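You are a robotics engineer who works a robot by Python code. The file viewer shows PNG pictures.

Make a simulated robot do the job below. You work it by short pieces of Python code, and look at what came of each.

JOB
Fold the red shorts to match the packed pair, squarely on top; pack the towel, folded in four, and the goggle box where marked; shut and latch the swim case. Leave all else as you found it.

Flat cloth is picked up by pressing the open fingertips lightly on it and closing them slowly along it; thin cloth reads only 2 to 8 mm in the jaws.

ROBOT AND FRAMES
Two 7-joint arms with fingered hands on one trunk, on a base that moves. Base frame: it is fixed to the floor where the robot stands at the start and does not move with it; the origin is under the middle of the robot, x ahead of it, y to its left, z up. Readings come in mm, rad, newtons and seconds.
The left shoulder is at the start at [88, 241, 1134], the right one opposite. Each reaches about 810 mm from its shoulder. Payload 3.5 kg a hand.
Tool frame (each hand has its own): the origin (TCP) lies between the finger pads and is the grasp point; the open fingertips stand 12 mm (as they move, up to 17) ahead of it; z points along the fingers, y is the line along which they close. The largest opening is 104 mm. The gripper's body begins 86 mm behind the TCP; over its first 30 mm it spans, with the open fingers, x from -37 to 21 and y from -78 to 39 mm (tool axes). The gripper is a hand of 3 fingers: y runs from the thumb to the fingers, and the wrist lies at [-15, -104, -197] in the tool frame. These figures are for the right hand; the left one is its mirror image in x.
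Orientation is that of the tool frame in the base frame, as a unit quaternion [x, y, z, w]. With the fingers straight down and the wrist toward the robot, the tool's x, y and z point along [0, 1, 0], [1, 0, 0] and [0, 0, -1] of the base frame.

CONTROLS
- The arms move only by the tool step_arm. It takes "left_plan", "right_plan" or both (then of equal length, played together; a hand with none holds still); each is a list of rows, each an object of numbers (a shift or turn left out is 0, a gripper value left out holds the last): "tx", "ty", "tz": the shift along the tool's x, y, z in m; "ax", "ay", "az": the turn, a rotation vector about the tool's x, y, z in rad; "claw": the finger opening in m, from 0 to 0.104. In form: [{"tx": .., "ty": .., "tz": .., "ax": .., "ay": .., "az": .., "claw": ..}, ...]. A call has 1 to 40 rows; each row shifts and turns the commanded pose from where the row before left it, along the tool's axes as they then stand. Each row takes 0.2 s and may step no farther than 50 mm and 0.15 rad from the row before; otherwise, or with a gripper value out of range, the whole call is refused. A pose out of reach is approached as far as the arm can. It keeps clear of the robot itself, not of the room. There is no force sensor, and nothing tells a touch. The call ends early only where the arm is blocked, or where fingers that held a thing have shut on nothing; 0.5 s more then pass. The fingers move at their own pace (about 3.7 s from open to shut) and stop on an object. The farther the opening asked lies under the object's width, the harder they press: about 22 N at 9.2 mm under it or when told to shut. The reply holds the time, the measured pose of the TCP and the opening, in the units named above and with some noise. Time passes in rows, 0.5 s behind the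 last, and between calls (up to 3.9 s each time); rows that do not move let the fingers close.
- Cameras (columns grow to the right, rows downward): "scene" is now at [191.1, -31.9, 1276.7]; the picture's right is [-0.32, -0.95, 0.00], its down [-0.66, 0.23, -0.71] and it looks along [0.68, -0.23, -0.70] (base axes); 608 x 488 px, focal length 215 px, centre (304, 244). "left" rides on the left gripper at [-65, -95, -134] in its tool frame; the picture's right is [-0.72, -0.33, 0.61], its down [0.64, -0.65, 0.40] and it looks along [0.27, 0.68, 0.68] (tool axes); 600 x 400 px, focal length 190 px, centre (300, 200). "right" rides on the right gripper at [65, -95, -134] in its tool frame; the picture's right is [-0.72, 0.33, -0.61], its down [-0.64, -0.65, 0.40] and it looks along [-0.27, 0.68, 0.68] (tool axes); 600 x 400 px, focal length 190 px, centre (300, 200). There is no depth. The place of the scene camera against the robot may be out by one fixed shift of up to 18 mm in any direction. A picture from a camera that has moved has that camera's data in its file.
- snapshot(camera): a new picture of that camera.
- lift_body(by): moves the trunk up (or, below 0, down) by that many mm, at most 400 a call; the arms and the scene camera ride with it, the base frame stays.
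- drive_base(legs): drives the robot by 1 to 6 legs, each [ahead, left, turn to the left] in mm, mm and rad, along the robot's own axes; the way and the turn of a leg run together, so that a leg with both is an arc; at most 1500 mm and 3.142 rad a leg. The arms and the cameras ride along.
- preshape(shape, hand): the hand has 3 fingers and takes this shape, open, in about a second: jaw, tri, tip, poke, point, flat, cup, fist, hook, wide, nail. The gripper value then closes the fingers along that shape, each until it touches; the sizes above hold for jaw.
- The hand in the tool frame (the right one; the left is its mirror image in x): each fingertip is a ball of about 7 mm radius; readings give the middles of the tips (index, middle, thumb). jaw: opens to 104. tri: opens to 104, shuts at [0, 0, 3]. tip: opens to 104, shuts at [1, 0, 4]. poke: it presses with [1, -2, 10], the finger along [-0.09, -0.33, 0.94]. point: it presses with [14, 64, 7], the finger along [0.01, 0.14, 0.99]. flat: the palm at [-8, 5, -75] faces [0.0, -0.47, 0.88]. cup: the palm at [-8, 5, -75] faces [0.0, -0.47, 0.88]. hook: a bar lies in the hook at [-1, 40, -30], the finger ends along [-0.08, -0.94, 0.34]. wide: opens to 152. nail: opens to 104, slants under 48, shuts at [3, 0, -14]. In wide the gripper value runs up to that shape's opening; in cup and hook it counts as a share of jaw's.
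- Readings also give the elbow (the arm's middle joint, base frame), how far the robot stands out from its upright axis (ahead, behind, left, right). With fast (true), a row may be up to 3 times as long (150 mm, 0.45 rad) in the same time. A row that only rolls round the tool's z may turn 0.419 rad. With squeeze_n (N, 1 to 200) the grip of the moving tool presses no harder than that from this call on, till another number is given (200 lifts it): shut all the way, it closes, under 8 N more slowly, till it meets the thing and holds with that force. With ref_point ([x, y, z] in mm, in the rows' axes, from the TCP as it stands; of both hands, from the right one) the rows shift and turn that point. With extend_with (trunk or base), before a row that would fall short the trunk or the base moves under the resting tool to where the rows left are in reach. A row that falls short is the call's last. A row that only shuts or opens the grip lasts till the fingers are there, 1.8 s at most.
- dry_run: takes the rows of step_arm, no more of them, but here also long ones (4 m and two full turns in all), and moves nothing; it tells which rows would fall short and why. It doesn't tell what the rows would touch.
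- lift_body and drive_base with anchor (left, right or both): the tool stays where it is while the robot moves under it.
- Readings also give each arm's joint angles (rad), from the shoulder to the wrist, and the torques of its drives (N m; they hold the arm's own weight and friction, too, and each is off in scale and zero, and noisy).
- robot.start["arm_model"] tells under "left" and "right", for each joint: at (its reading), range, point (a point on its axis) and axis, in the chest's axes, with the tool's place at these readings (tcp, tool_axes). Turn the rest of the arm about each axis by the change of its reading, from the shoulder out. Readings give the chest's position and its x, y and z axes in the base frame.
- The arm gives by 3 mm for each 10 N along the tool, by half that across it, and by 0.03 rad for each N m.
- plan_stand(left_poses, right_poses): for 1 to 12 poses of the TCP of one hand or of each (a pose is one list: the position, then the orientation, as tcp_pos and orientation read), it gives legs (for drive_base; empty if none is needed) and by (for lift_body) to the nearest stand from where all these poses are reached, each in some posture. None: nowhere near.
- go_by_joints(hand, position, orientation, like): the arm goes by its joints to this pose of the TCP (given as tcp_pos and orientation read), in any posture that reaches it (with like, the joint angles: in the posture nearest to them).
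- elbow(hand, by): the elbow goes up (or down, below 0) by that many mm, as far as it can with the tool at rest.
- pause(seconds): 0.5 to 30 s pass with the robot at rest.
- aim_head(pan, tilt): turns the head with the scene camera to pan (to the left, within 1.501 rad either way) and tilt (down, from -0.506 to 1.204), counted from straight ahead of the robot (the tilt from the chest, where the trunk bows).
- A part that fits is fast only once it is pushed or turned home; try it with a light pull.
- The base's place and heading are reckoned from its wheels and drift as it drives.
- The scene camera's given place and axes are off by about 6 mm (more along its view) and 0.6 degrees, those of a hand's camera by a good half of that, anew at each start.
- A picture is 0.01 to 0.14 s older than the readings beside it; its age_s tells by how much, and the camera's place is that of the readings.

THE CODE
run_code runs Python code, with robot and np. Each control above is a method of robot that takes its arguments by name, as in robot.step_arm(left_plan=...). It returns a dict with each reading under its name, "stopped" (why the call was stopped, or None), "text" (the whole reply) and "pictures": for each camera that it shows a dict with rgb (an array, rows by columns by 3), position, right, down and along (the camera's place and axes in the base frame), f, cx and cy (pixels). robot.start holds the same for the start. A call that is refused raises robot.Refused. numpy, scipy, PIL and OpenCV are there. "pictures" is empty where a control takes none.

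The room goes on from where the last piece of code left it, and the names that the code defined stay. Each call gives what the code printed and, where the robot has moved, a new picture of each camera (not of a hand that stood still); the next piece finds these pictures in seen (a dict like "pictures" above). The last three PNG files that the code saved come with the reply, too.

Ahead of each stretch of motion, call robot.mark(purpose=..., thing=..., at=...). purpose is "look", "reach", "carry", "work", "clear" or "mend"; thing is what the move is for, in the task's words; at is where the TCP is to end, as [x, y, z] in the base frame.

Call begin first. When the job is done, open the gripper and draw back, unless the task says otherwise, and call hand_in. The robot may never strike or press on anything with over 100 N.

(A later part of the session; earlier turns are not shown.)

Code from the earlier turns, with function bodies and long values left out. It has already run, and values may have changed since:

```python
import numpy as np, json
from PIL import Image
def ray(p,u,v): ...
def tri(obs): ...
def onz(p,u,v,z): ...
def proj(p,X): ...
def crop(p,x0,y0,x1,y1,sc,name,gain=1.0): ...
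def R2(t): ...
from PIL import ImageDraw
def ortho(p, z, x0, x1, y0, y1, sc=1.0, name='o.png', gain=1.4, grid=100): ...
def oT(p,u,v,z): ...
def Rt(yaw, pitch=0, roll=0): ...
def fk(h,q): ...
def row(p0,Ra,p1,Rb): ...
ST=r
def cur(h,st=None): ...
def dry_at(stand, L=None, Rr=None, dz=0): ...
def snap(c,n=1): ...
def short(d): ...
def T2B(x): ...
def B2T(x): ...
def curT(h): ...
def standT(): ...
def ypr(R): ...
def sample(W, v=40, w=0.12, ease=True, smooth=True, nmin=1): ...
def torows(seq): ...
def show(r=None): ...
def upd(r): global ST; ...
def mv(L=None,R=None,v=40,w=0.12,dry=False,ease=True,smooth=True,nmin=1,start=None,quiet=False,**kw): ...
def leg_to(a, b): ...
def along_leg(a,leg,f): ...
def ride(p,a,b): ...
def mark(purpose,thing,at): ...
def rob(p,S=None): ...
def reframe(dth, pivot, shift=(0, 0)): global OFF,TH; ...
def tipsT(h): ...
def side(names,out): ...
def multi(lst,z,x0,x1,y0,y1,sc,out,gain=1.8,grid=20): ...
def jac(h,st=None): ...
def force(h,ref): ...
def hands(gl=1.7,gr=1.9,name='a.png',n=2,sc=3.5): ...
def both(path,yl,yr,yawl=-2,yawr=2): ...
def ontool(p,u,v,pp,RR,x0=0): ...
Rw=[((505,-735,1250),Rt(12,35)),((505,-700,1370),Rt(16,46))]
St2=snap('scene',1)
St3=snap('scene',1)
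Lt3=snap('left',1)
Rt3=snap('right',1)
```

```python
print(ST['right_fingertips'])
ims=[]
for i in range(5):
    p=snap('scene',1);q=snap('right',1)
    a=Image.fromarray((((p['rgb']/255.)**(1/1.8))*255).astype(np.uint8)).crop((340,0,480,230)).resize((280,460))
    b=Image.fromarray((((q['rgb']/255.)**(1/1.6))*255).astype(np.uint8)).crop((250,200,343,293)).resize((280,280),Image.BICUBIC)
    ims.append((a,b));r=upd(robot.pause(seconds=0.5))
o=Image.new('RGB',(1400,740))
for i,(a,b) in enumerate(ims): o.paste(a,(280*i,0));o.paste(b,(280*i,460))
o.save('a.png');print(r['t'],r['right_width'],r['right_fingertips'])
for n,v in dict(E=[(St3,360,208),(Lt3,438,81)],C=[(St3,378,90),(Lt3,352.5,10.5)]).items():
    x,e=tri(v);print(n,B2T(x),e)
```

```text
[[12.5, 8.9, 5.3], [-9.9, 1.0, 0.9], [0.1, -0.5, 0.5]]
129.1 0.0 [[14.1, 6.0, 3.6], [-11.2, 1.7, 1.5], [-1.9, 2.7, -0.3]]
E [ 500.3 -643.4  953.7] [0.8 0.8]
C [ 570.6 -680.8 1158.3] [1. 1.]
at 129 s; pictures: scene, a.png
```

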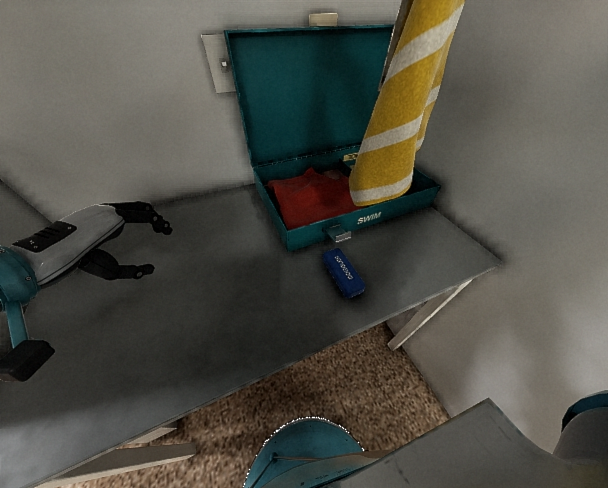

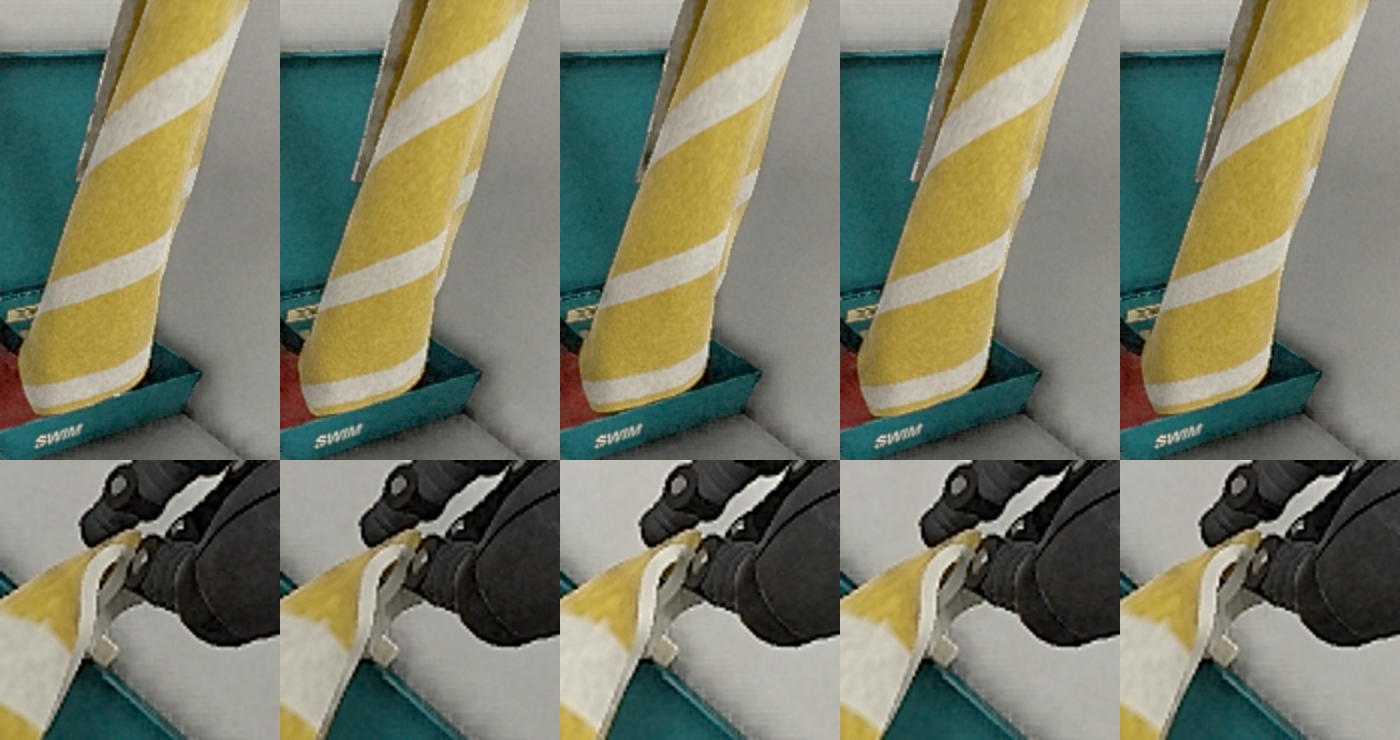

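```python
def Rside(h,az,dip=0):
    # hand level, fingers' direction at azimuth az (deg), dipped down by dip; thumb toward the robot's side
    z=np.array([np.cos(np.radians(az)),np.sin(np.radians(az)),0.])
    y=np.cross([0,0,1.],z)*(1 if h=='left' else -1)
    z=z*np.cos(np.radians(dip))+np.array([0,0,-1.])*np.sin(np.radians(dip))
    return np.stack([np.cross(y,z),y,z],1)
Rw=[((520,-580,1392),Rt(18,47)),((535,-455,1400),Rt(20,48))]
Lw=[((505,-255,1005),Rside('left',-60,40),70),((520,-265,1005),Rside('left',-85,5),70)]
mv(L=Lw,R=Rw,v=26,dry=True)
mark("reach","towel",(530,-400,990))
r=mv(L=Lw,R=Rw,v=26)
```

```text
20 rows: left hand would fall short: row 6, 9 (row 6: joint 4 at its end (1 is at the shoulder); short by 2.0 mm and 0.052 rad; another posture of the arm reaches the last pose; with extend_with the robot looks for a place from which the rows are in reach)
['left hand out of reach, approached as far as the arm can: row 6 (row 6: joint 4 at its end (1 is at the shoulder); short by 2.0 mm and 0.052 rad)', "left joints allow a turn about the tool's z of: [0.698, 0.0]", "right joints allow a turn about the tool's z of: [2.094, -1.745]"]
left [ 498.3 -251.8 1002.3] ypr [ -7.7  25.3 -25.8] w 69.3 elb [ 290.1  142.  1077. ] q [1.384, 1.051, -1.251, 2.508, 0.435, -1.075, 1.597]
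right [ 512.1 -647.6 1381. ] ypr [16.9 46.   0.2] w 0.0 elb [ 110.9 -838.2 1285. ] q [0.065, 2.039, 0.901, 1.778, 1.803, -0.724, 0.417]
t 132.1 stand [  12.2 -334.2   -3. ] chest [260.0, -208.9, 1136.0] [0.1581, 0.1061, 0.9817] out [540.0, 240.0, 560.0, 570.0]
at 132 s; pictures: scene, right, left
```

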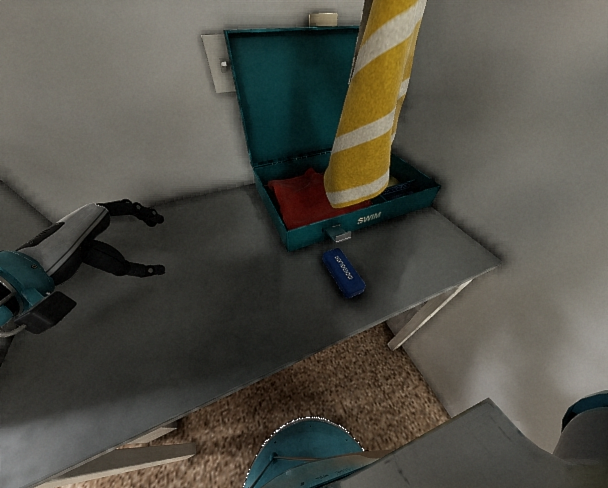

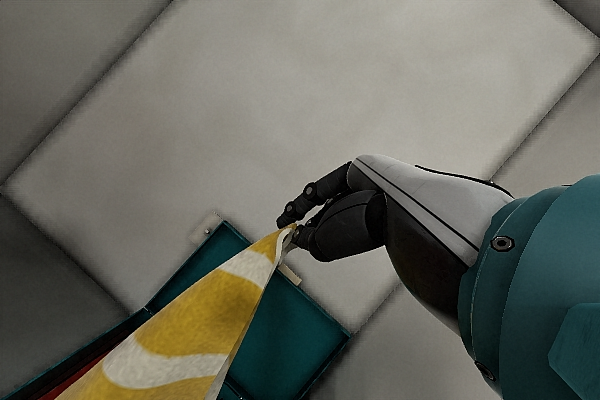

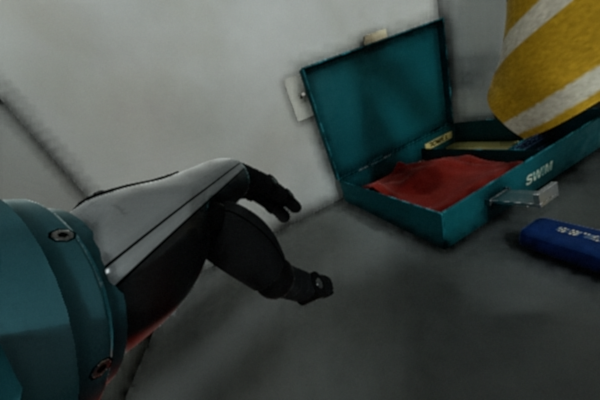

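```python
def go(L=None,R=None,**k):
    kk={a:b for a,b in k.items() if a in('v','w','ease','smooth','nmin','start')}
    W={}
    for h,wp in(('left',L),('right',R)):
        if wp: W[h]=[(*((k.get('start') or {}).get(h) or curT(h)),None)]+[(np.array(a[0],float),a[1],a[2] if len(a)>2 else None) for a in wp]
    S=sample(W,kk.get('v',40),kk.get('w',0.12),kk.get('ease',True),kk.get('smooth',True),kk.get('nmin',1))
    d=robot.dry_run(**{h+'_plan':torows(q)[:40] for h,q in S.items()})
    if 'every row is in reach' not in d['text']:
        print('NOT RUN:',short(d));return None
    return mv(L=L,R=R,**k)
Rw=[((535,-560,1393),Rt(18,47)),((550,-490,1400),Rt(20,48))]
Lw=[((530,-305,1005),Rside('left',-62,35),70),((540,-330,1000),Rside('left',-85,5),70)]
r=go(L=Lw,R=Rw,v=24)
St3=snap('scene',1);Lt3=snap('left',1)
crop(St3,100,0,420,300,4,'a.png',1.8);crop(Lt3,200,50,600,400,3,'b.png',1.8)
```

```text
["left joints allow a turn about the tool's z of: [6.283, -2.967]", "right joints allow a turn about the tool's z of: [0.698, -1.222]"]
left [ 540.2 -329.2  999.5] ypr [  5.1   0.3 -84.6] w 69.3 elb [277.7  98.8 971. ] q [0.887, 0.822, -0.998, 2.115, 0.108, -0.379, 2.414]
right [ 550.1 -490.1 1400. ] ypr [19.7 47.9  0.1] w 0.0 elb [ 155.  -756.2 1368. ] q [-0.061, 2.449, 0.965, 1.747, 1.548, -0.557, 0.949]
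t 139.5 stand [  12.2 -334.2   -3. ] chest [260.0, -208.9, 1136.2] [0.158, 0.106, 0.9817] out [590.0, 240.0, 520.0, 490.0]
at 140 s; pictures: scene, right, left, a.png, b.png
```

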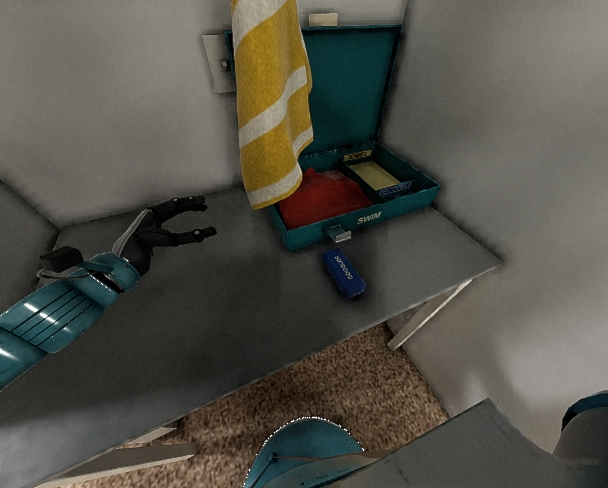

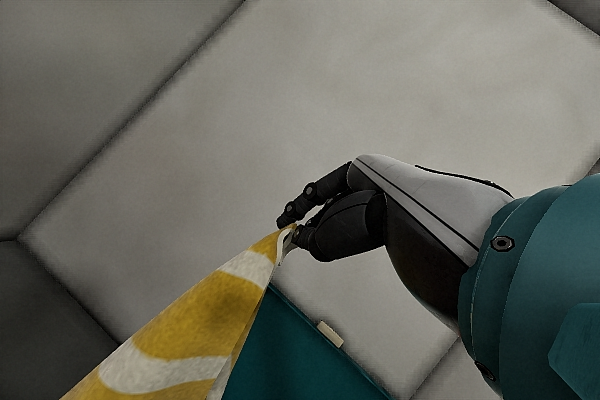

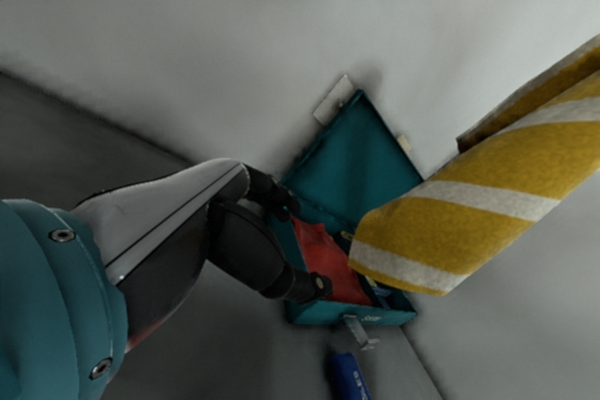

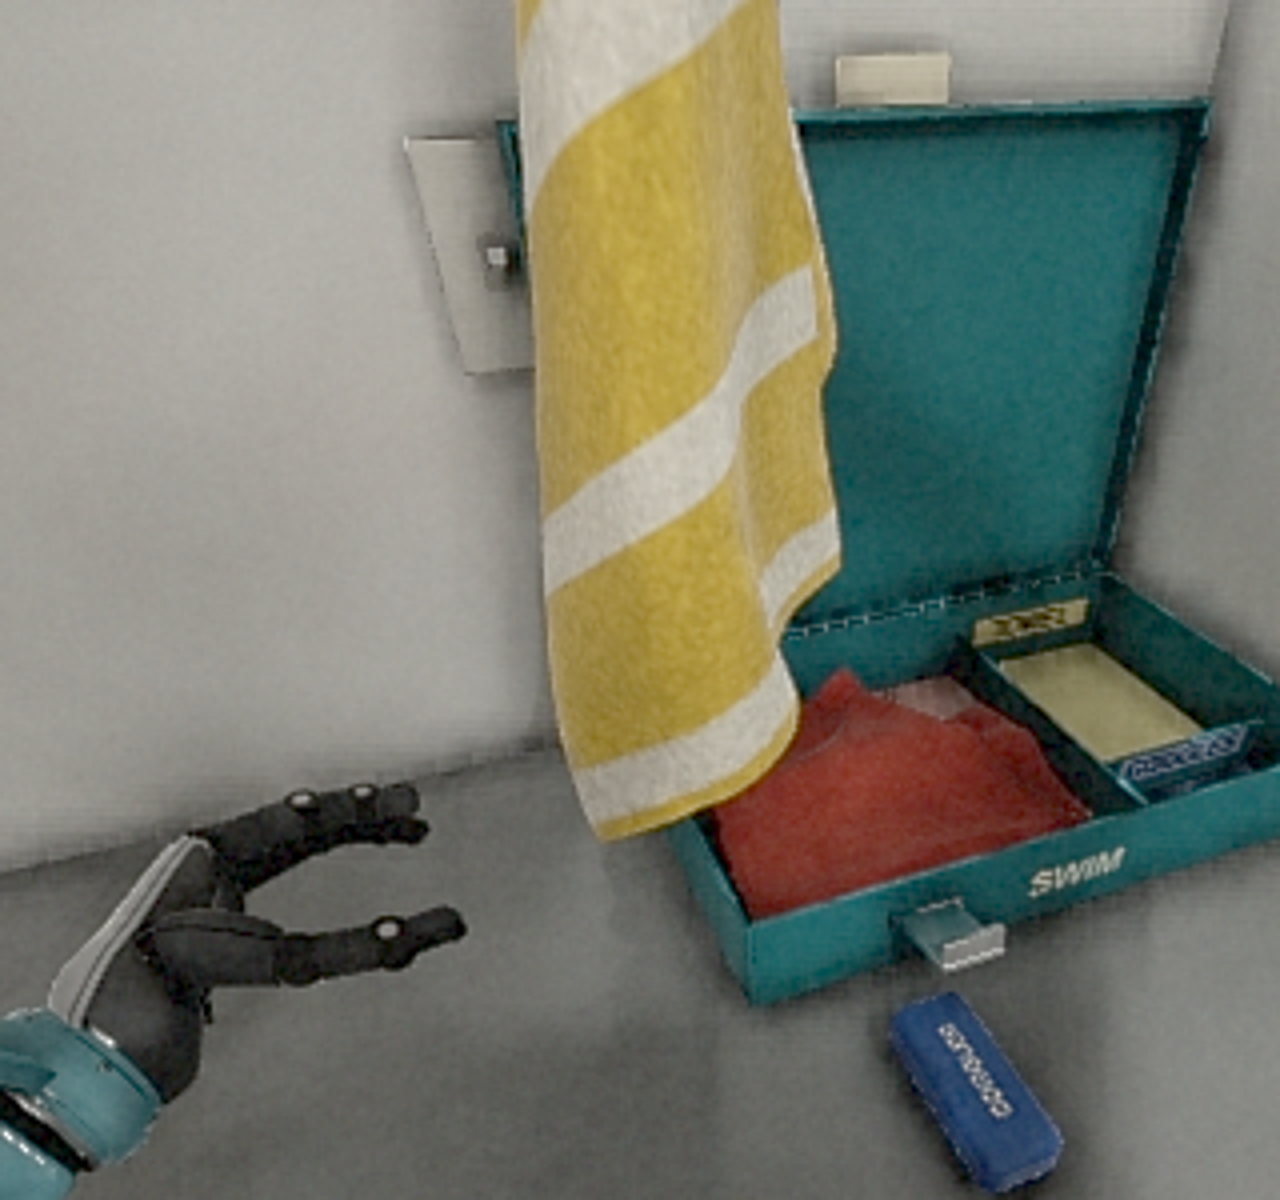

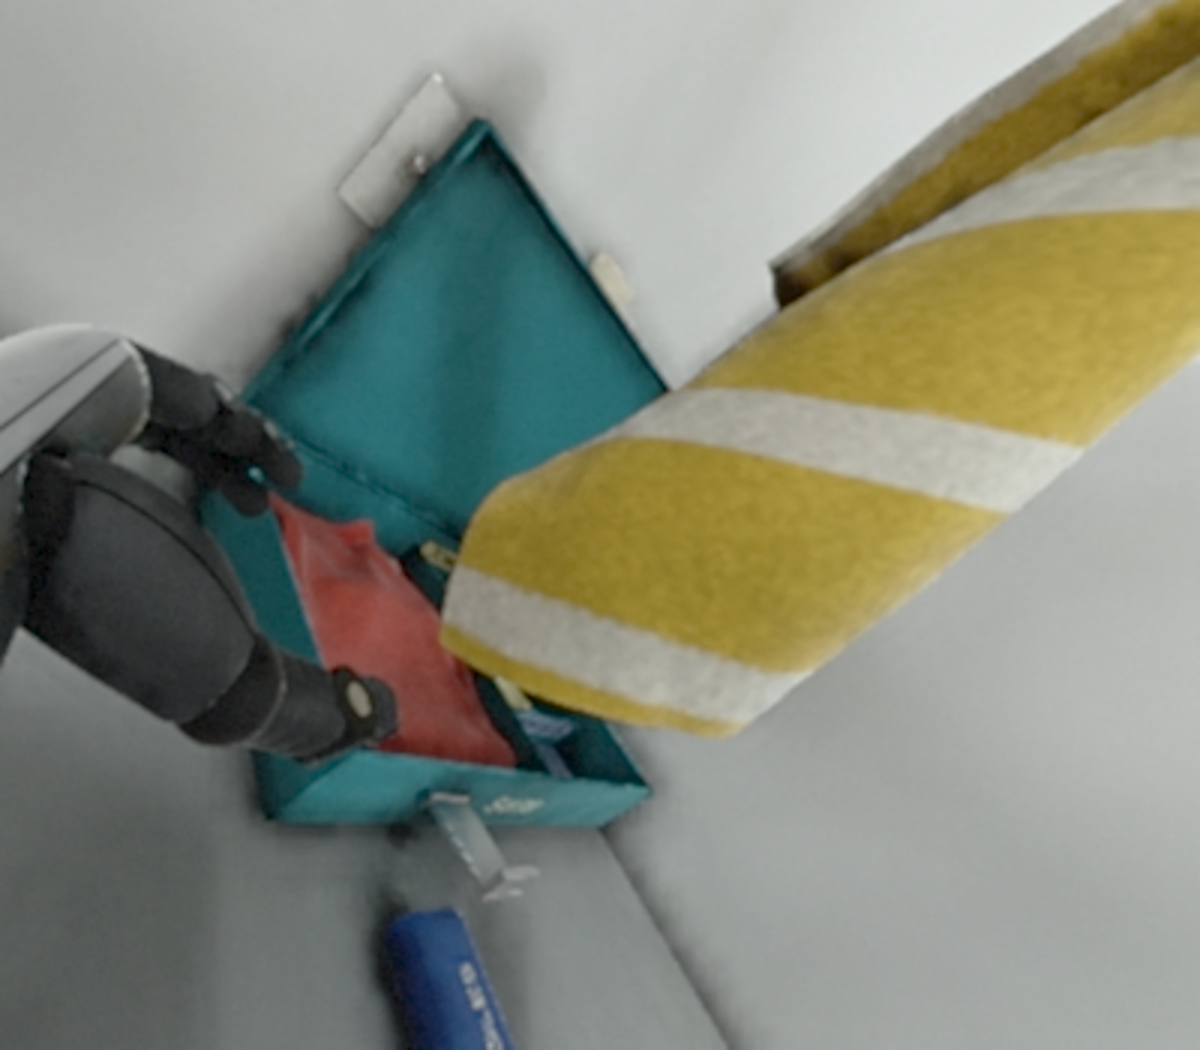

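```python
def curve3(p1,c1,p2,c2):
    c2=np.array(c2,float);t=np.linspace(0,len(c2)-1,200);dense=np.stack([np.interp(t,np.arange(len(c2)),c2[:,i]) for i in(0,1)],1)
    for u,v in c1:
        best=min(((tri([(p1,u,v),(p2,a,b)])) for a,b in dense),key=lambda z:z[1].sum());print(B2T(best[0]),best[1])
x,e=tri([(St3,250.8,210),(Lt3,346.7,264)]);print('E',B2T(x),e)
sb=[(100+a/4,b/4) for a,b in[(603,840),(660,828),(720,802),(770,770),(798,725)]]
lb=[(200+a/3,50+b/3) for a,b in[(440,642),(490,676),(550,698),(620,720),(700,735)]]
curve3(Lt3,lb,St3,sb)
for a,b in[((573,770),(457,565)),((545,598),(620,437)),((543,515),(668,390))]:
    x,e=tri([(St3,100+a[0]/4,a[1]/4),(Lt3,200+b[0]/3,50+b[1]/3)]);print('side',B2T(x),e)
print(tipsT('left'))
```

```text
E [ 538.7 -408.1  990.9] [3.1 3.1]
[ 554.8 -439.2  976.8] [2.7 2.7]
[ 530.  -434.9  993.4] [5.2 5.2]
[ 509.8 -431.3 1010.3] [4.7 4.7]
[ 491.3 -428.  1026.5] [3.7 3.7]
[ 475.5 -425.  1042.2] [1.3 1.3]
side [ 559.4 -404.6 1016.4] [5.8 5.8]
side [ 564.5 -413.2 1094.7] [8.2 8.2]
side [ 573.9 -422.3 1120.9] [10.4 10.4]
[[ 582.4 -329.3 1005. ]
 [ 582.4 -328.7  988. ]
 [ 497.3 -335.8  999.3]]
at 140 s; pictures: none, as the robot has not moved
```

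```python
mark("carry","towel",(590,-480,1400))
r=go(R=[((590,-480,1400),Rt(62,48))],v=20,w=0.07)
```

```text
["right joints allow a turn about the tool's z of: [1.222, 0.0]"]
left [ 540.1 -329.3  999.5] ypr [  5.3   0.3 -84.7] w 69.3 elb [277.7  98.8 971. ] q [0.887, 0.822, -0.998, 2.117, 0.108, -0.38, 2.414]
right [ 590.3 -480.  1400.8] ypr [62.4 48.1 -0.4] w 0.0 elb [ 294.6 -743.6 1278. ] q [-0.806, 2.515, 1.744, 1.014, 2.559, -0.965, -0.618]
t 142.8 stand [  12.2 -334.2   -3. ] chest [260.0, -208.8, 1136.2] [0.1579, 0.1062, 0.9817] out [610.0, 240.0, 520.0, 460.0]
at 143 s; pictures: scene, right
```

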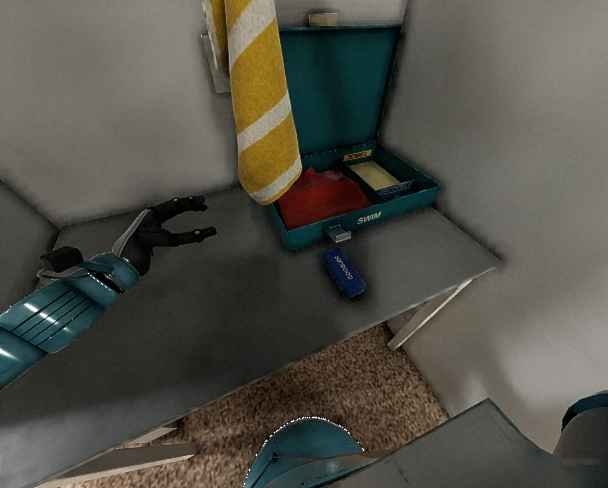

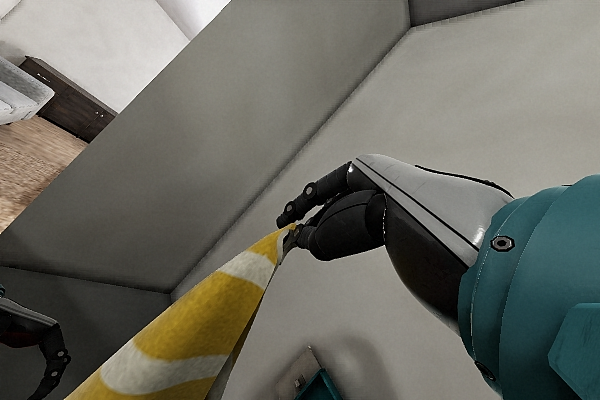

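```python
prs=[(snap('scene'),snap('left')) for i in range(3)]
o=Image.new('RGB',(1500,1000))
for i,(a,b) in enumerate(prs):
    g=lambda p:Image.fromarray((((p['rgb']/255.)**(1/1.8))*255).astype(np.uint8))
    o.paste(g(a).crop((190,110,315,235)).resize((500,500),Image.BICUBIC),(500*i,0))
    o.paste(g(b).crop((280,130,530,380)).resize((500,500),Image.BICUBIC),(500*i,500))
o.save('a.png')
```

```text
at 145 s; pictures: a.png
```

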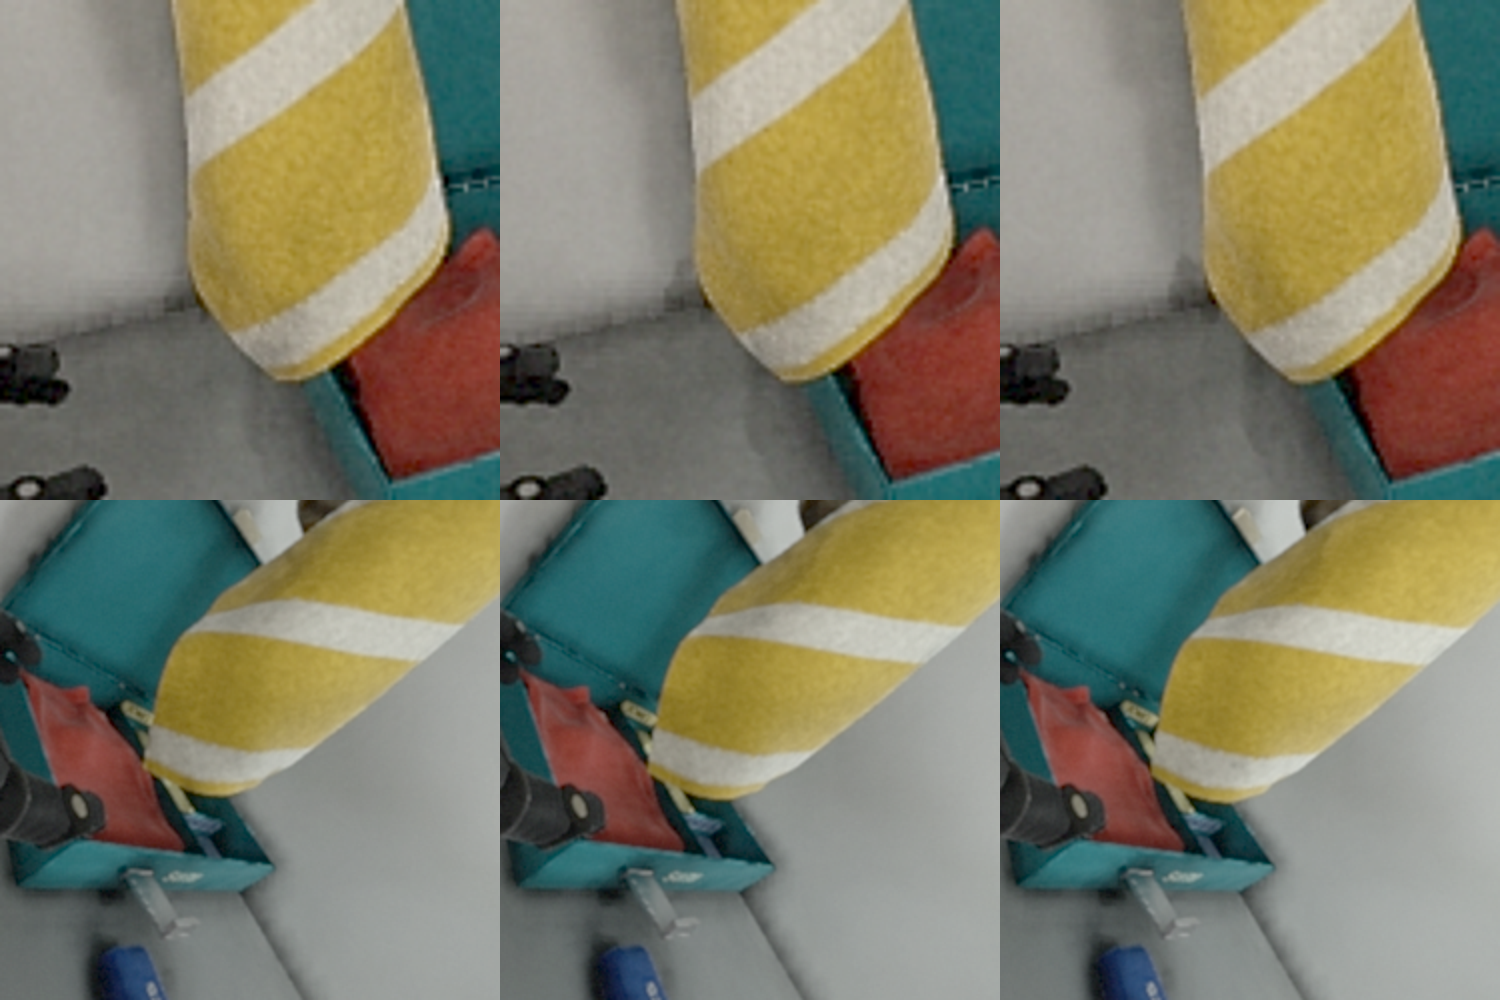

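```python
a,b=prs[1]
sc=lambda u,v:(190+(u-500)/4,110+v/4);lf=lambda u,v:(280+(u-500)/2,130+(v-500)/2)
for n,p,q in[('E',(785,380),(648,767)),('s1lo',(778,372),(651,758)),('s1hi',(735,335),(656,724)),('s2lo',(697,178),(690,636)),('s2hi',(692,105),(722,612))]:
    x,e=tri([(a,*sc(*p)),(b,*lf(*q))]);print(n,B2T(x),e)
curve3(b,[lf(*q) for q in[(670,782),(695,794),(720,798),(745,797),(765,788)]],a,[sc(*p) for p in[(785,380),(815,378),(850,355),(890,322),(925,288),(950,250),(953,215)]])
print('stripe top');curve3(b,[lf(*q) for q in[(680,737),(710,748),(750,754),(790,752)]],a,[sc(*p) for p in[(735,335),(780,322),(840,280),(900,235),(938,180)]])
```

```text
E [ 545.6 -431.3  990.4] [3.5 3.5]
s1lo [ 547.4 -428.9  995.5] [2.9 2.9]
s1hi [ 555.1 -413.5 1015.8] [4. 4.]
s2lo [ 595.3 -419.5 1069.1] [9.7 9.7]
s2hi [ 600.2 -426.6 1096. ] [12.8 12.8]
[ 536.3 -444.7  993.6] [4. 4.]
[ 521.4 -441.7 1004.7] [4.5 4.5]
[ 510.6 -439.4 1015.2] [3. 3.]
[ 502.2 -437.4 1025.2] [0.4 0.4]
[ 507.3 -460.6 1032. ] [0. 0.]
stripe top
[ 551.3 -435.2 1018.4] [5. 5.]
[ 533.9 -432.3 1030.3] [5.1 5.1]
[ 516.7 -429.2 1044.6] [3. 3.]
[ 499.6 -412.4 1059.2] [0. 0.]
at 145 s; pictures: none, as the robot has not moved
```

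```python
def over(p,X,box,sc,name=None,gain=2.2,rad=7):
    im=Image.fromarray((((p['rgb']/255.)**(1/gain))*255).astype(np.uint8)).crop(box);im=im.resize((int(im.width*sc),int(im.height*sc)),Image.BICUBIC);d=ImageDraw.Draw(im)
    for x in X:
        xb=T2B(x);q=(proj(p,xb)-box[:2])*sc;rr=rad*p['f']/((xb-p['position'])@p['along'])*sc
        d.ellipse([q[0]-rr,q[1]-rr,q[0]+rr,q[1]+rr],outline=(0,255,0))
    if name: im.save(name)
    return im
i1=over(snap('scene',4),tipsT('left'),(170,180,240,250),10);i2=over(snap('left',4),tipsT('left'),(240,180,360,320),5)
o=Image.new('RGB',(1300,700));o.paste(i1,(0,0));o.paste(i2,(700,0));o.save('a.png')
```

```text
at 145 s; pictures: a.png
```

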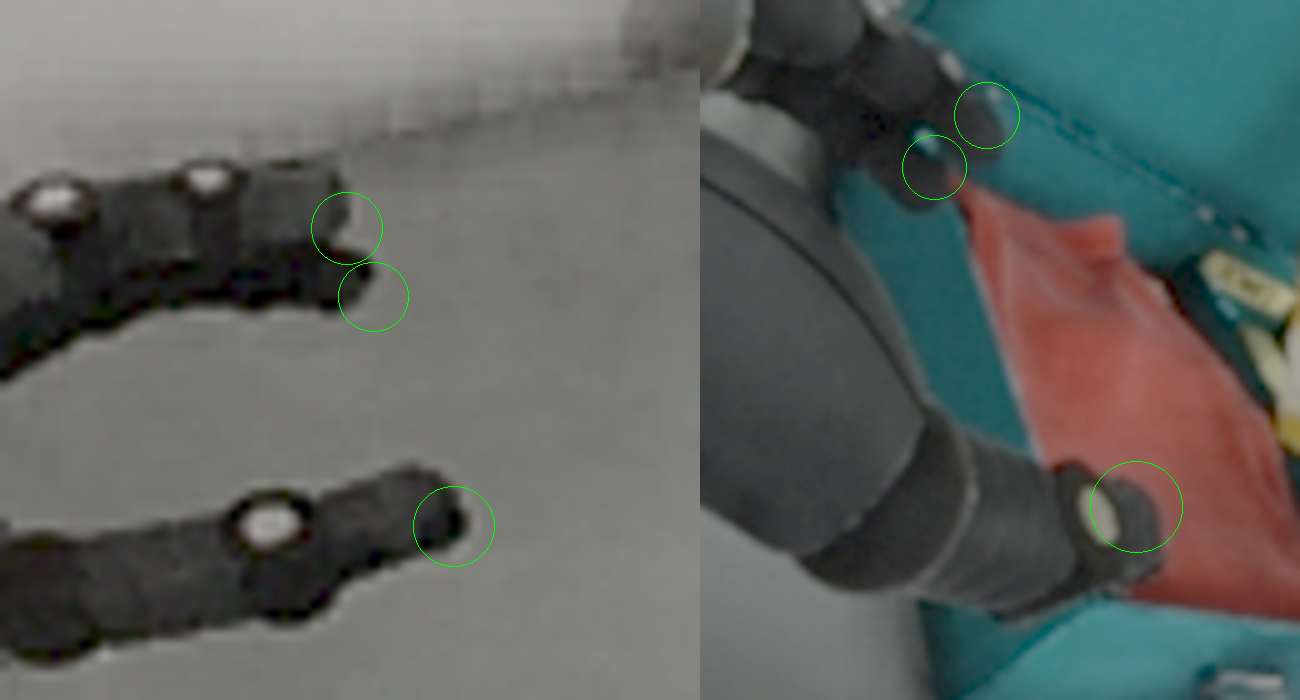

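```python
CS=np.array([3.2,2.1]);CL=np.array([3.0,-2.5])
sc=lambda u,v:tuple(np.array((190+(u-500)/4,110+v/4))+CS);lf=lambda u,v:tuple(np.array((280+(u-500)/2,130+(v-500)/2))+CL)
for n,p,q in[('E',(785,380),(648,767)),('s1lo',(778,372),(651,758)),('s1hi',(735,335),(656,724))]:
    x,e=tri([(a,*sc(*p)),(b,*lf(*q))]);print(n,B2T(x),e)
curve3(b,[lf(*q) for q in[(670,782),(695,794),(720,798),(745,797),(765,788)]],a,[sc(*p) for p in[(785,380),(815,378),(850,355),(890,322),(925,288),(950,250),(953,215)]])
print('stripe top');curve3(b,[lf(*q) for q in[(680,737),(710,748),(750,754),(790,752)]],a,[sc(*p) for p in[(735,335),(780,322),(840,280),(900,235),(938,180)]])
print('long edge');curve3(b,[lf(*q) for q in[(660,700),(672,670),(690,636)]],a,[sc(*p) for p in[(735,335),(705,295),(695,260),(697,178)]])
```

```text
E [ 545.3 -436.4  989.7] [1.5 1.5]
s1lo [ 547.1 -433.8  995. ] [2. 2.]
s1hi [ 554.7 -417.8 1015.5] [0.8 0.8]
[ 532.2 -440.1  997.1] [0. 0.]
[ 520.5 -445.7 1004.6] [0. 0.]
[ 514.3 -454.5 1013.5] [0. 0.]
[ 511.7 -468.1 1022.7] [0. 0.]
[ 516.5 -489.5 1031.9] [0.1 0.1]
stripe top
[ 550.9 -439.8 1018.3] [0.1 0.1]
[ 533.3 -436.6 1030.2] [0.5 0.5]
[ 520.9 -444.3 1044.2] [0. 0.]
[ 519.8 -472.3 1058.8] [0. 0.]
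long edge
[ 562.3 -411.8 1028. ] [0. 0.]
[ 571.5 -409.5 1045.1] [0. 0.]
[ 587.5 -417.3 1065.8] [0. 0.]
at 145 s; pictures: none, as the robot has not moved
```

```python
RE=Rside('left',-138,-22);G=np.array([539,-430,1010.]);zz=RE[:,2]
Lw=[((568,-352,985),Rside('left',-115,-10),56),(G-55*zz,RE,52),(G,RE,52)]
mark("reach","towel",G)
r=go(L=Lw,v=25)
if r:
    a,b=snap('scene'),snap('left');i1=over(a,tipsT('left'),(200,140,320,260),6);i2=over(b,tipsT('left'),(220,150,400,330),4)
    o=Image.new('RGB',(1440,720));o.paste(i1,(0,0));o.paste(i2,(720,0));o.save('a.png')
```

```text
["left joints allow a turn about the tool's z of: [0.524, -0.175]"]
left [ 539.1 -430.1 1011.1] ypr [ -48.1    0.  -112.4] w 51.9 elb [ 387.8  -74.2 1010. ] q [1.332, 0.218, -1.508, 0.88, 0.201, 1.134, 2.885]
right [ 590.2 -480.3 1400.6] ypr [62.3 48.1 -0.5] w 0.0 elb [ 294.6 -743.6 1278. ] q [-0.806, 2.512, 1.744, 1.019, 2.557, -0.962, -0.616]
t 147.8 stand [  12.2 -334.2   -3. ] chest [259.7, -209.0, 1136.8] [0.1574, 0.1057, 0.9819] out [640.0, 240.0, 340.0, 460.0]
at 148 s; pictures: scene, left, a.png
```

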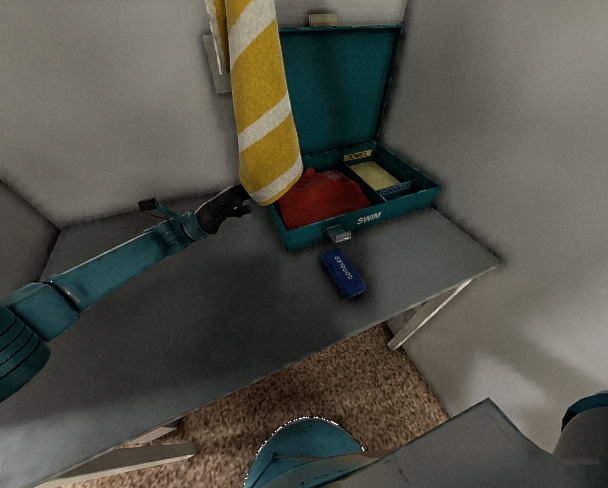

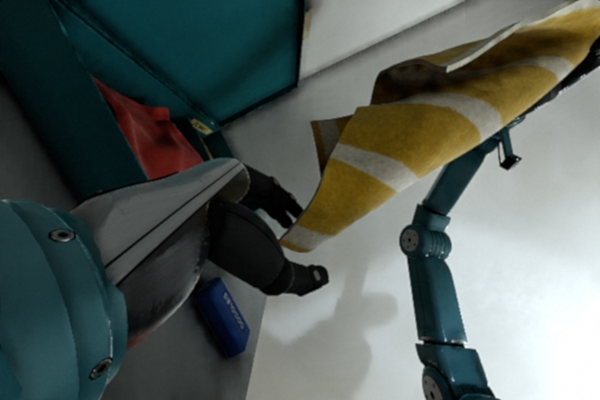

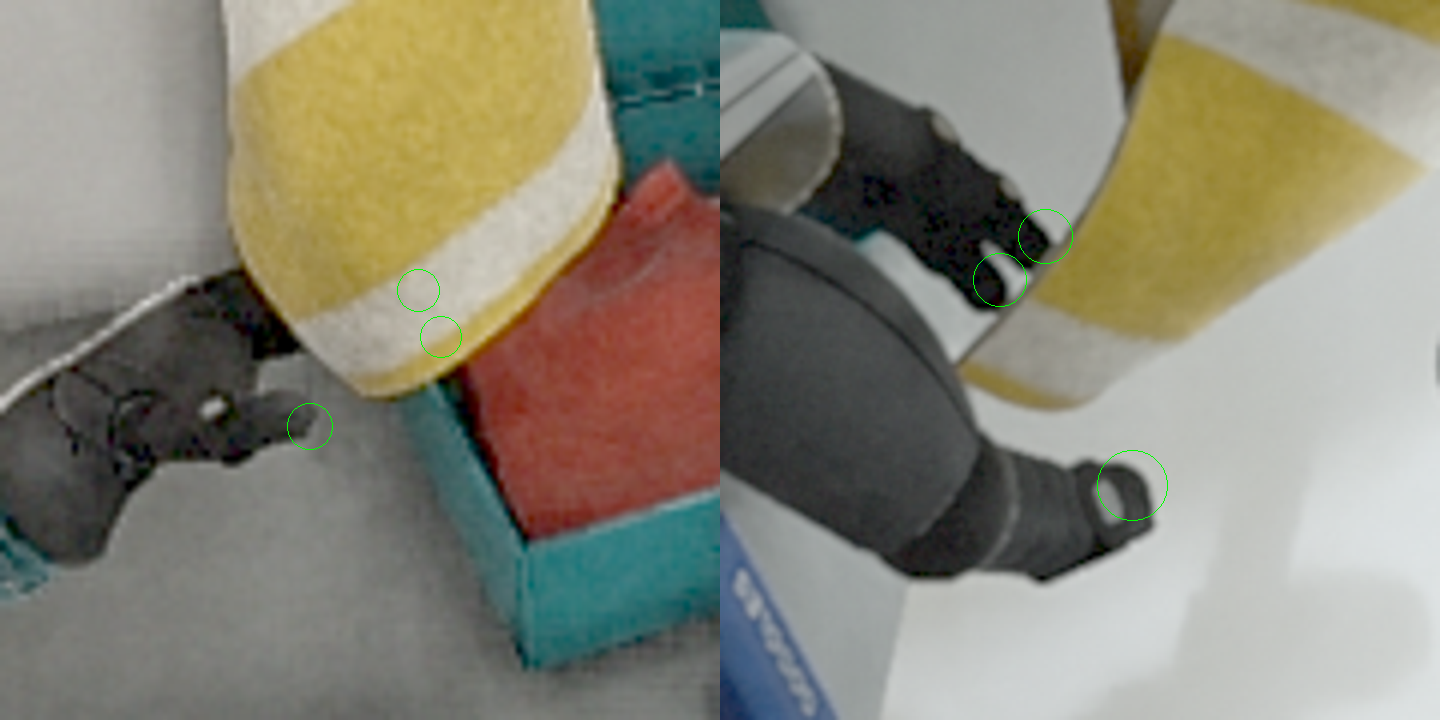

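```python
pL,RL=curT('left')
for n,p,q in[('E',(261.3,205.5),(279.3,242)),('s1hi',(249.5,193.3),(297.5,224.3))]:
    x,e=tri([(a,*(np.array(p)+CS)),(b,*(np.array(q)+[4,-3]))]);print(n,B2T(x),e,'tool',RL.T@(B2T(x)-pL))
```

```text
E [ 544.2 -436.6  989.4] [1.3 1.3] tool [20.2  8.2 -7.8]
s1hi [ 556.  -419.8 1014.2] [0.4 0.4] tool [-10.3   3.6 -16.9]
at 148 s; pictures: none, as the robot has not moved
```

```python
mark("work","towel",G)
r=upd(robot.step_arm(left_plan=[{'ty':0.003,'tx':-0.002,'claw':0.0},{'claw':0.0},{'claw':0.0}],squeeze_n=9));show();print(r['left_fingertips'])
a,b=snap('scene'),snap('left');i1=over(a,[],(200,140,320,260),6);i2=over(b,[],(220,150,400,330),4)
o=Image.new('RGB',(1440,720));o.paste(i1,(0,0));o.paste(i2,(720,0));o.save('a.png')
```

```text
["left joints allow a turn about the tool's z of: [0.524, -0.175]"]
left [ 541.5 -432.1 1012.1] ypr [ -48.1    0.  -112.4] w 26.2 elb [ 388.6  -79.8 1011. ] q [1.337, 0.204, -1.508, 0.855, 0.201, 1.143, 2.89]
right [ 590.1 -480.1 1400.7] ypr [62.3 48.1 -0.5] w 0.0 elb [ 294.6 -743.6 1278. ] q [-0.806, 2.513, 1.742, 1.019, 2.557, -0.962, -0.616]
t 149.2 stand [  12.2 -334.2   -3. ] chest [259.6, -208.9, 1136.8] [0.1573, 0.1058, 0.9819] out [640.0, 240.0, 340.0, 460.0]
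[[-6.1, 19.5, 4.2], [11.0, 18.8, 3.8], [0.6, -23.7, 2.8]]
at 149 s; pictures: scene, left, a.png
```

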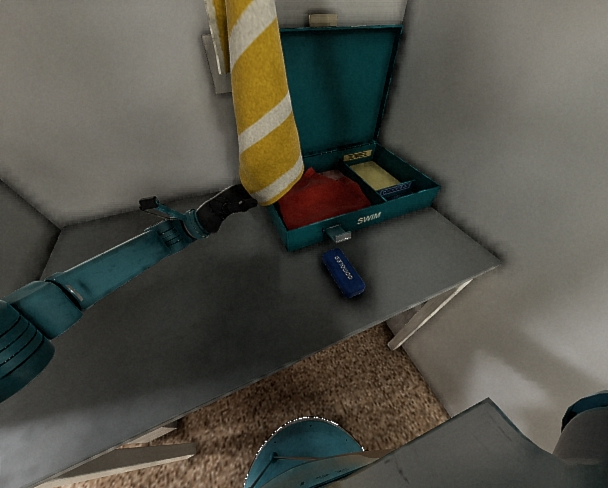

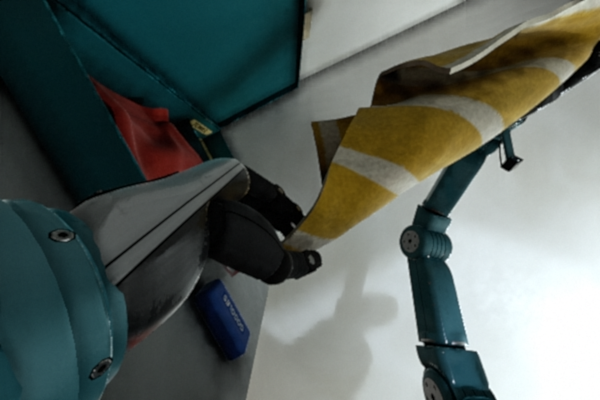

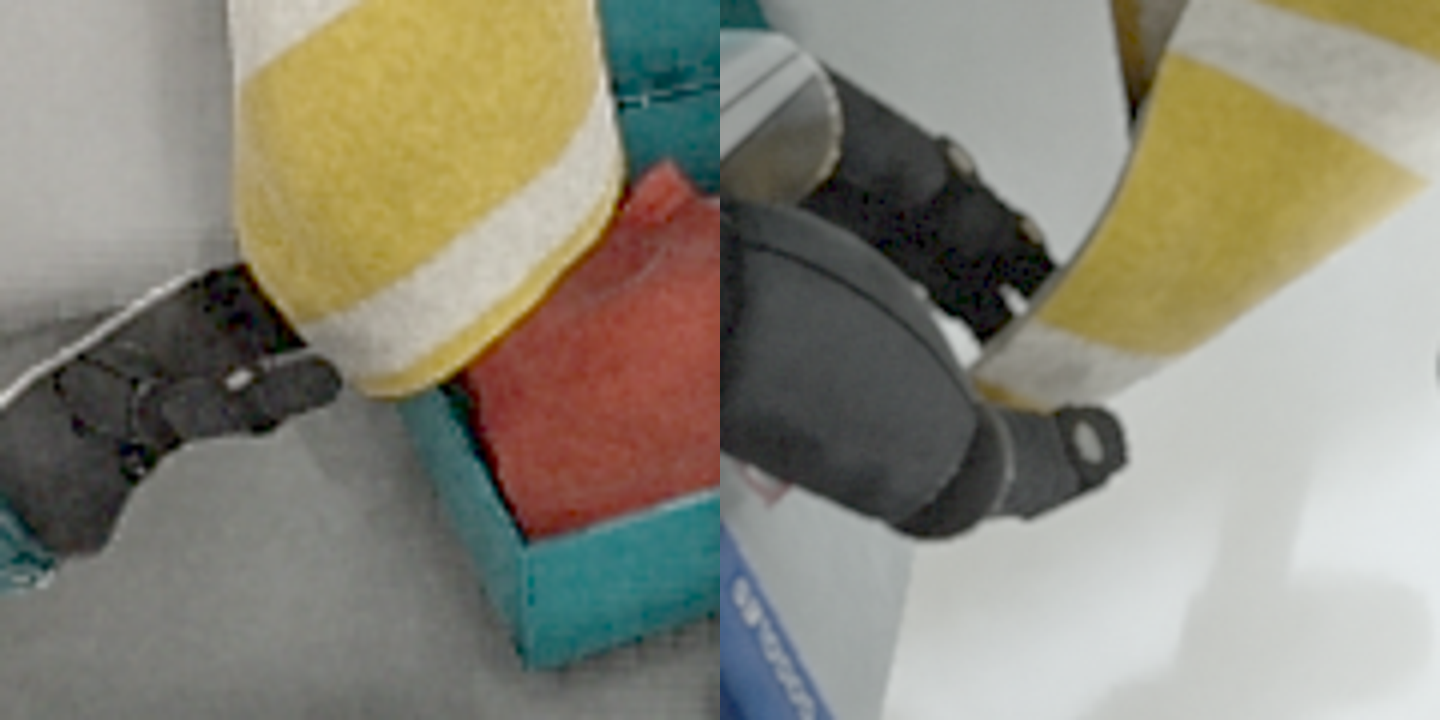

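```python
r=upd(robot.pause(seconds=1.0));show();print(r['left_fingertips'])
a,b=snap('scene'),snap('left');i1=over(a,[],(200,140,320,260),6);i2=over(b,[],(220,150,400,330),4)
o=Image.new('RGB',(1440,720));o.paste(i1,(0,0));o.paste(i2,(720,0));o.save('a.png')
```

```text
left [ 541.5 -432.1 1012. ] ypr [ -48.1    0.  -112.4] w 0.0 elb [ 388.6  -79.8 1011. ] q [1.337, 0.204, -1.508, 0.855, 0.201, 1.143, 2.89]
right [ 590.1 -480.1 1400.7] ypr [62.3 48.1 -0.5] w 0.0 elb [ 294.6 -743.6 1278. ] q [-0.806, 2.513, 1.742, 1.019, 2.557, -0.962, -0.616]
t 152.1 stand [  12.2 -334.2   -3. ] chest [259.7, -209.0, 1136.8] [0.1573, 0.1057, 0.9819] out [640.0, 240.0, 340.0, 460.0]
[[-6.5, 4.9, 4.2], [10.3, 3.8, 5.7], [-0.3, -10.2, 4.2]]
at 152 s; pictures: scene, left, a.png
```

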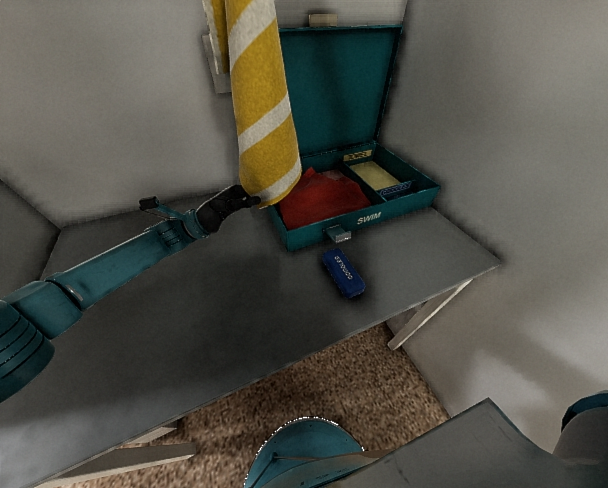

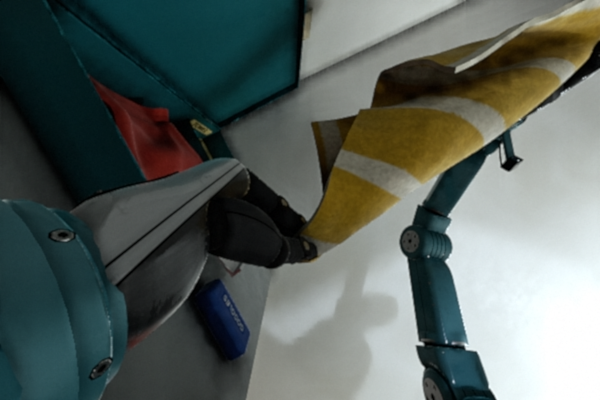

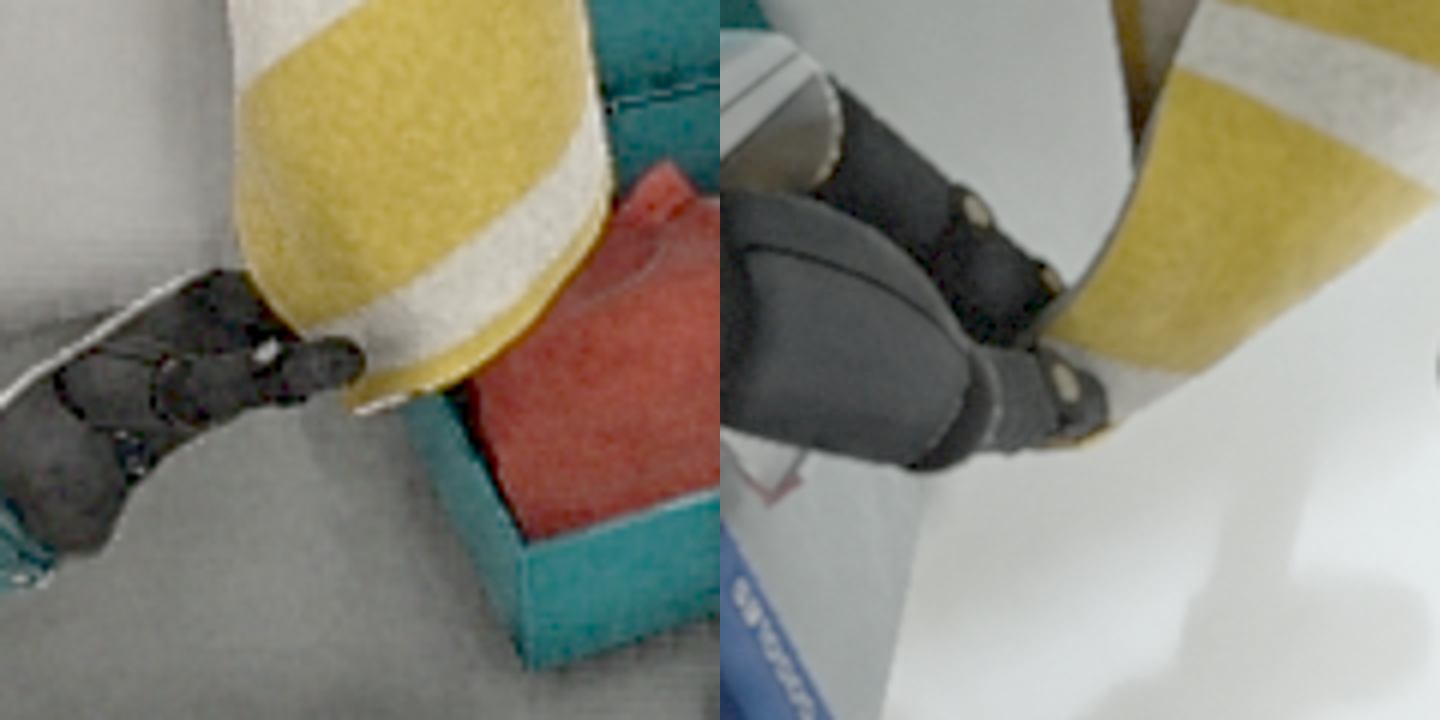

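```python
Lw=[((535,-385,1080),Rside('left',-110,5)),((535,-310,1200),Rt(-12,28,-45)),((538,-240,1310),Rt(-10,42,-15)),((540,-200,1375),Rt(-10,46,0))]
Rw=[((580,-520,1350),Rt(52,46)),((560,-550,1240),Rt(40,36,15)),((548,-470,1110),Rt(20,18,50)),((545,-340,1035),Rside('right',85,15))]
mark("carry","towel",Lw[-1][0])
r=go(L=Lw,R=Rw,v=30,w=0.13)
```

```text
["left joints allow a turn about the tool's z of: [2.443, -2.618]", "right joints allow a turn about the tool's z of: [0.175, -0.698]"]
left [ 539.2 -200.2 1375.6] ypr [-10.2  46.1   0.5] w 0.0 elb [ 238.5   93.2 1331. ] q [2.824, 0.805, -1.717, 1.929, 1.199, -1.169, 1.173]
right [ 543.6 -339.5 1034.8] ypr [-4.7 -0.1 74.9] w 0.0 elb [ 325.2 -747.9 1209. ] q [-1.012, 2.52, 0.909, 2.068, 2.667, 0.518, 0.552]
t 157.5 stand [  12.2 -334.2   -3. ] chest [259.8, -209.0, 1136.3] [0.1578, 0.1059, 0.9818] out [580.0, 240.0, 500.0, 470.0]
at 158 s; pictures: scene, right, left
```

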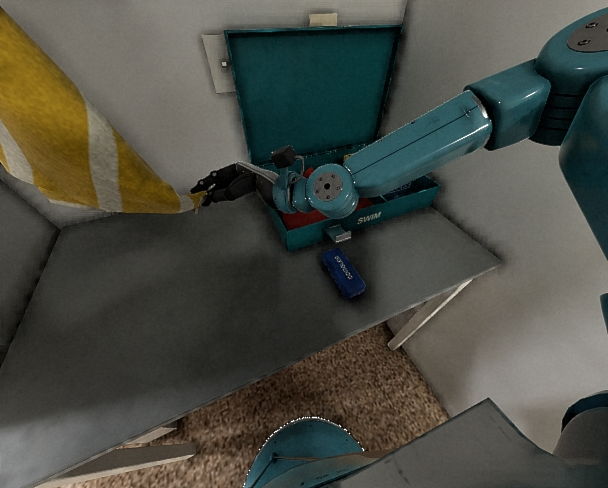

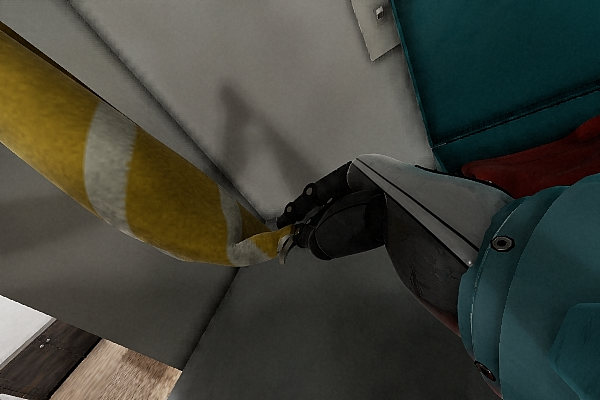

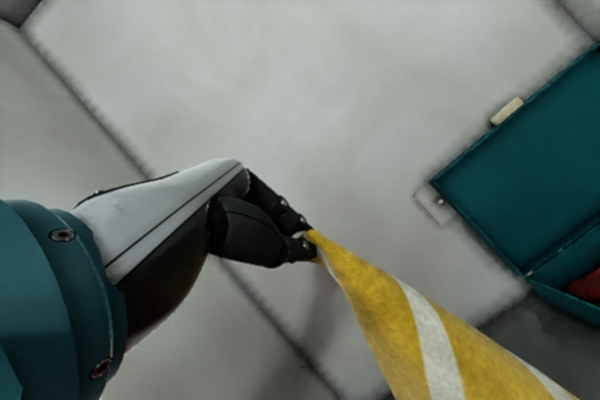

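```python
mark("clear","towel",(540,-360,1020))
r=upd(robot.step_arm(right_plan=[{'claw':0.03}]))
robot.mark(purpose="look",thing="towel",at=ST['right_tcp_pos'])
r=upd(robot.aim_head(pan=0.15,tilt=0.65));show()
```

```text
left [ 539.1 -200.  1375.5] ypr [-10.2  46.1   0.5] w 0.0 elb [ 238.5   93.2 1331. ] q [2.824, 0.805, -1.719, 1.93, 1.199, -1.168, 1.173]
right [ 543.6 -339.5 1034.8] ypr [-4.6 -0.1 74.7] w 32.1 elb [ 325.2 -747.9 1209. ] q [-1.012, 2.519, 0.909, 2.068, 2.665, 0.517, 0.55]
t 160.2 stand [  12.2 -334.2   -3. ] chest [259.8, -208.8, 1136.3] [0.1577, 0.1061, 0.9818] out [590.0, 240.0, 500.0, 470.0]
at 160 s; pictures: scene, right
```

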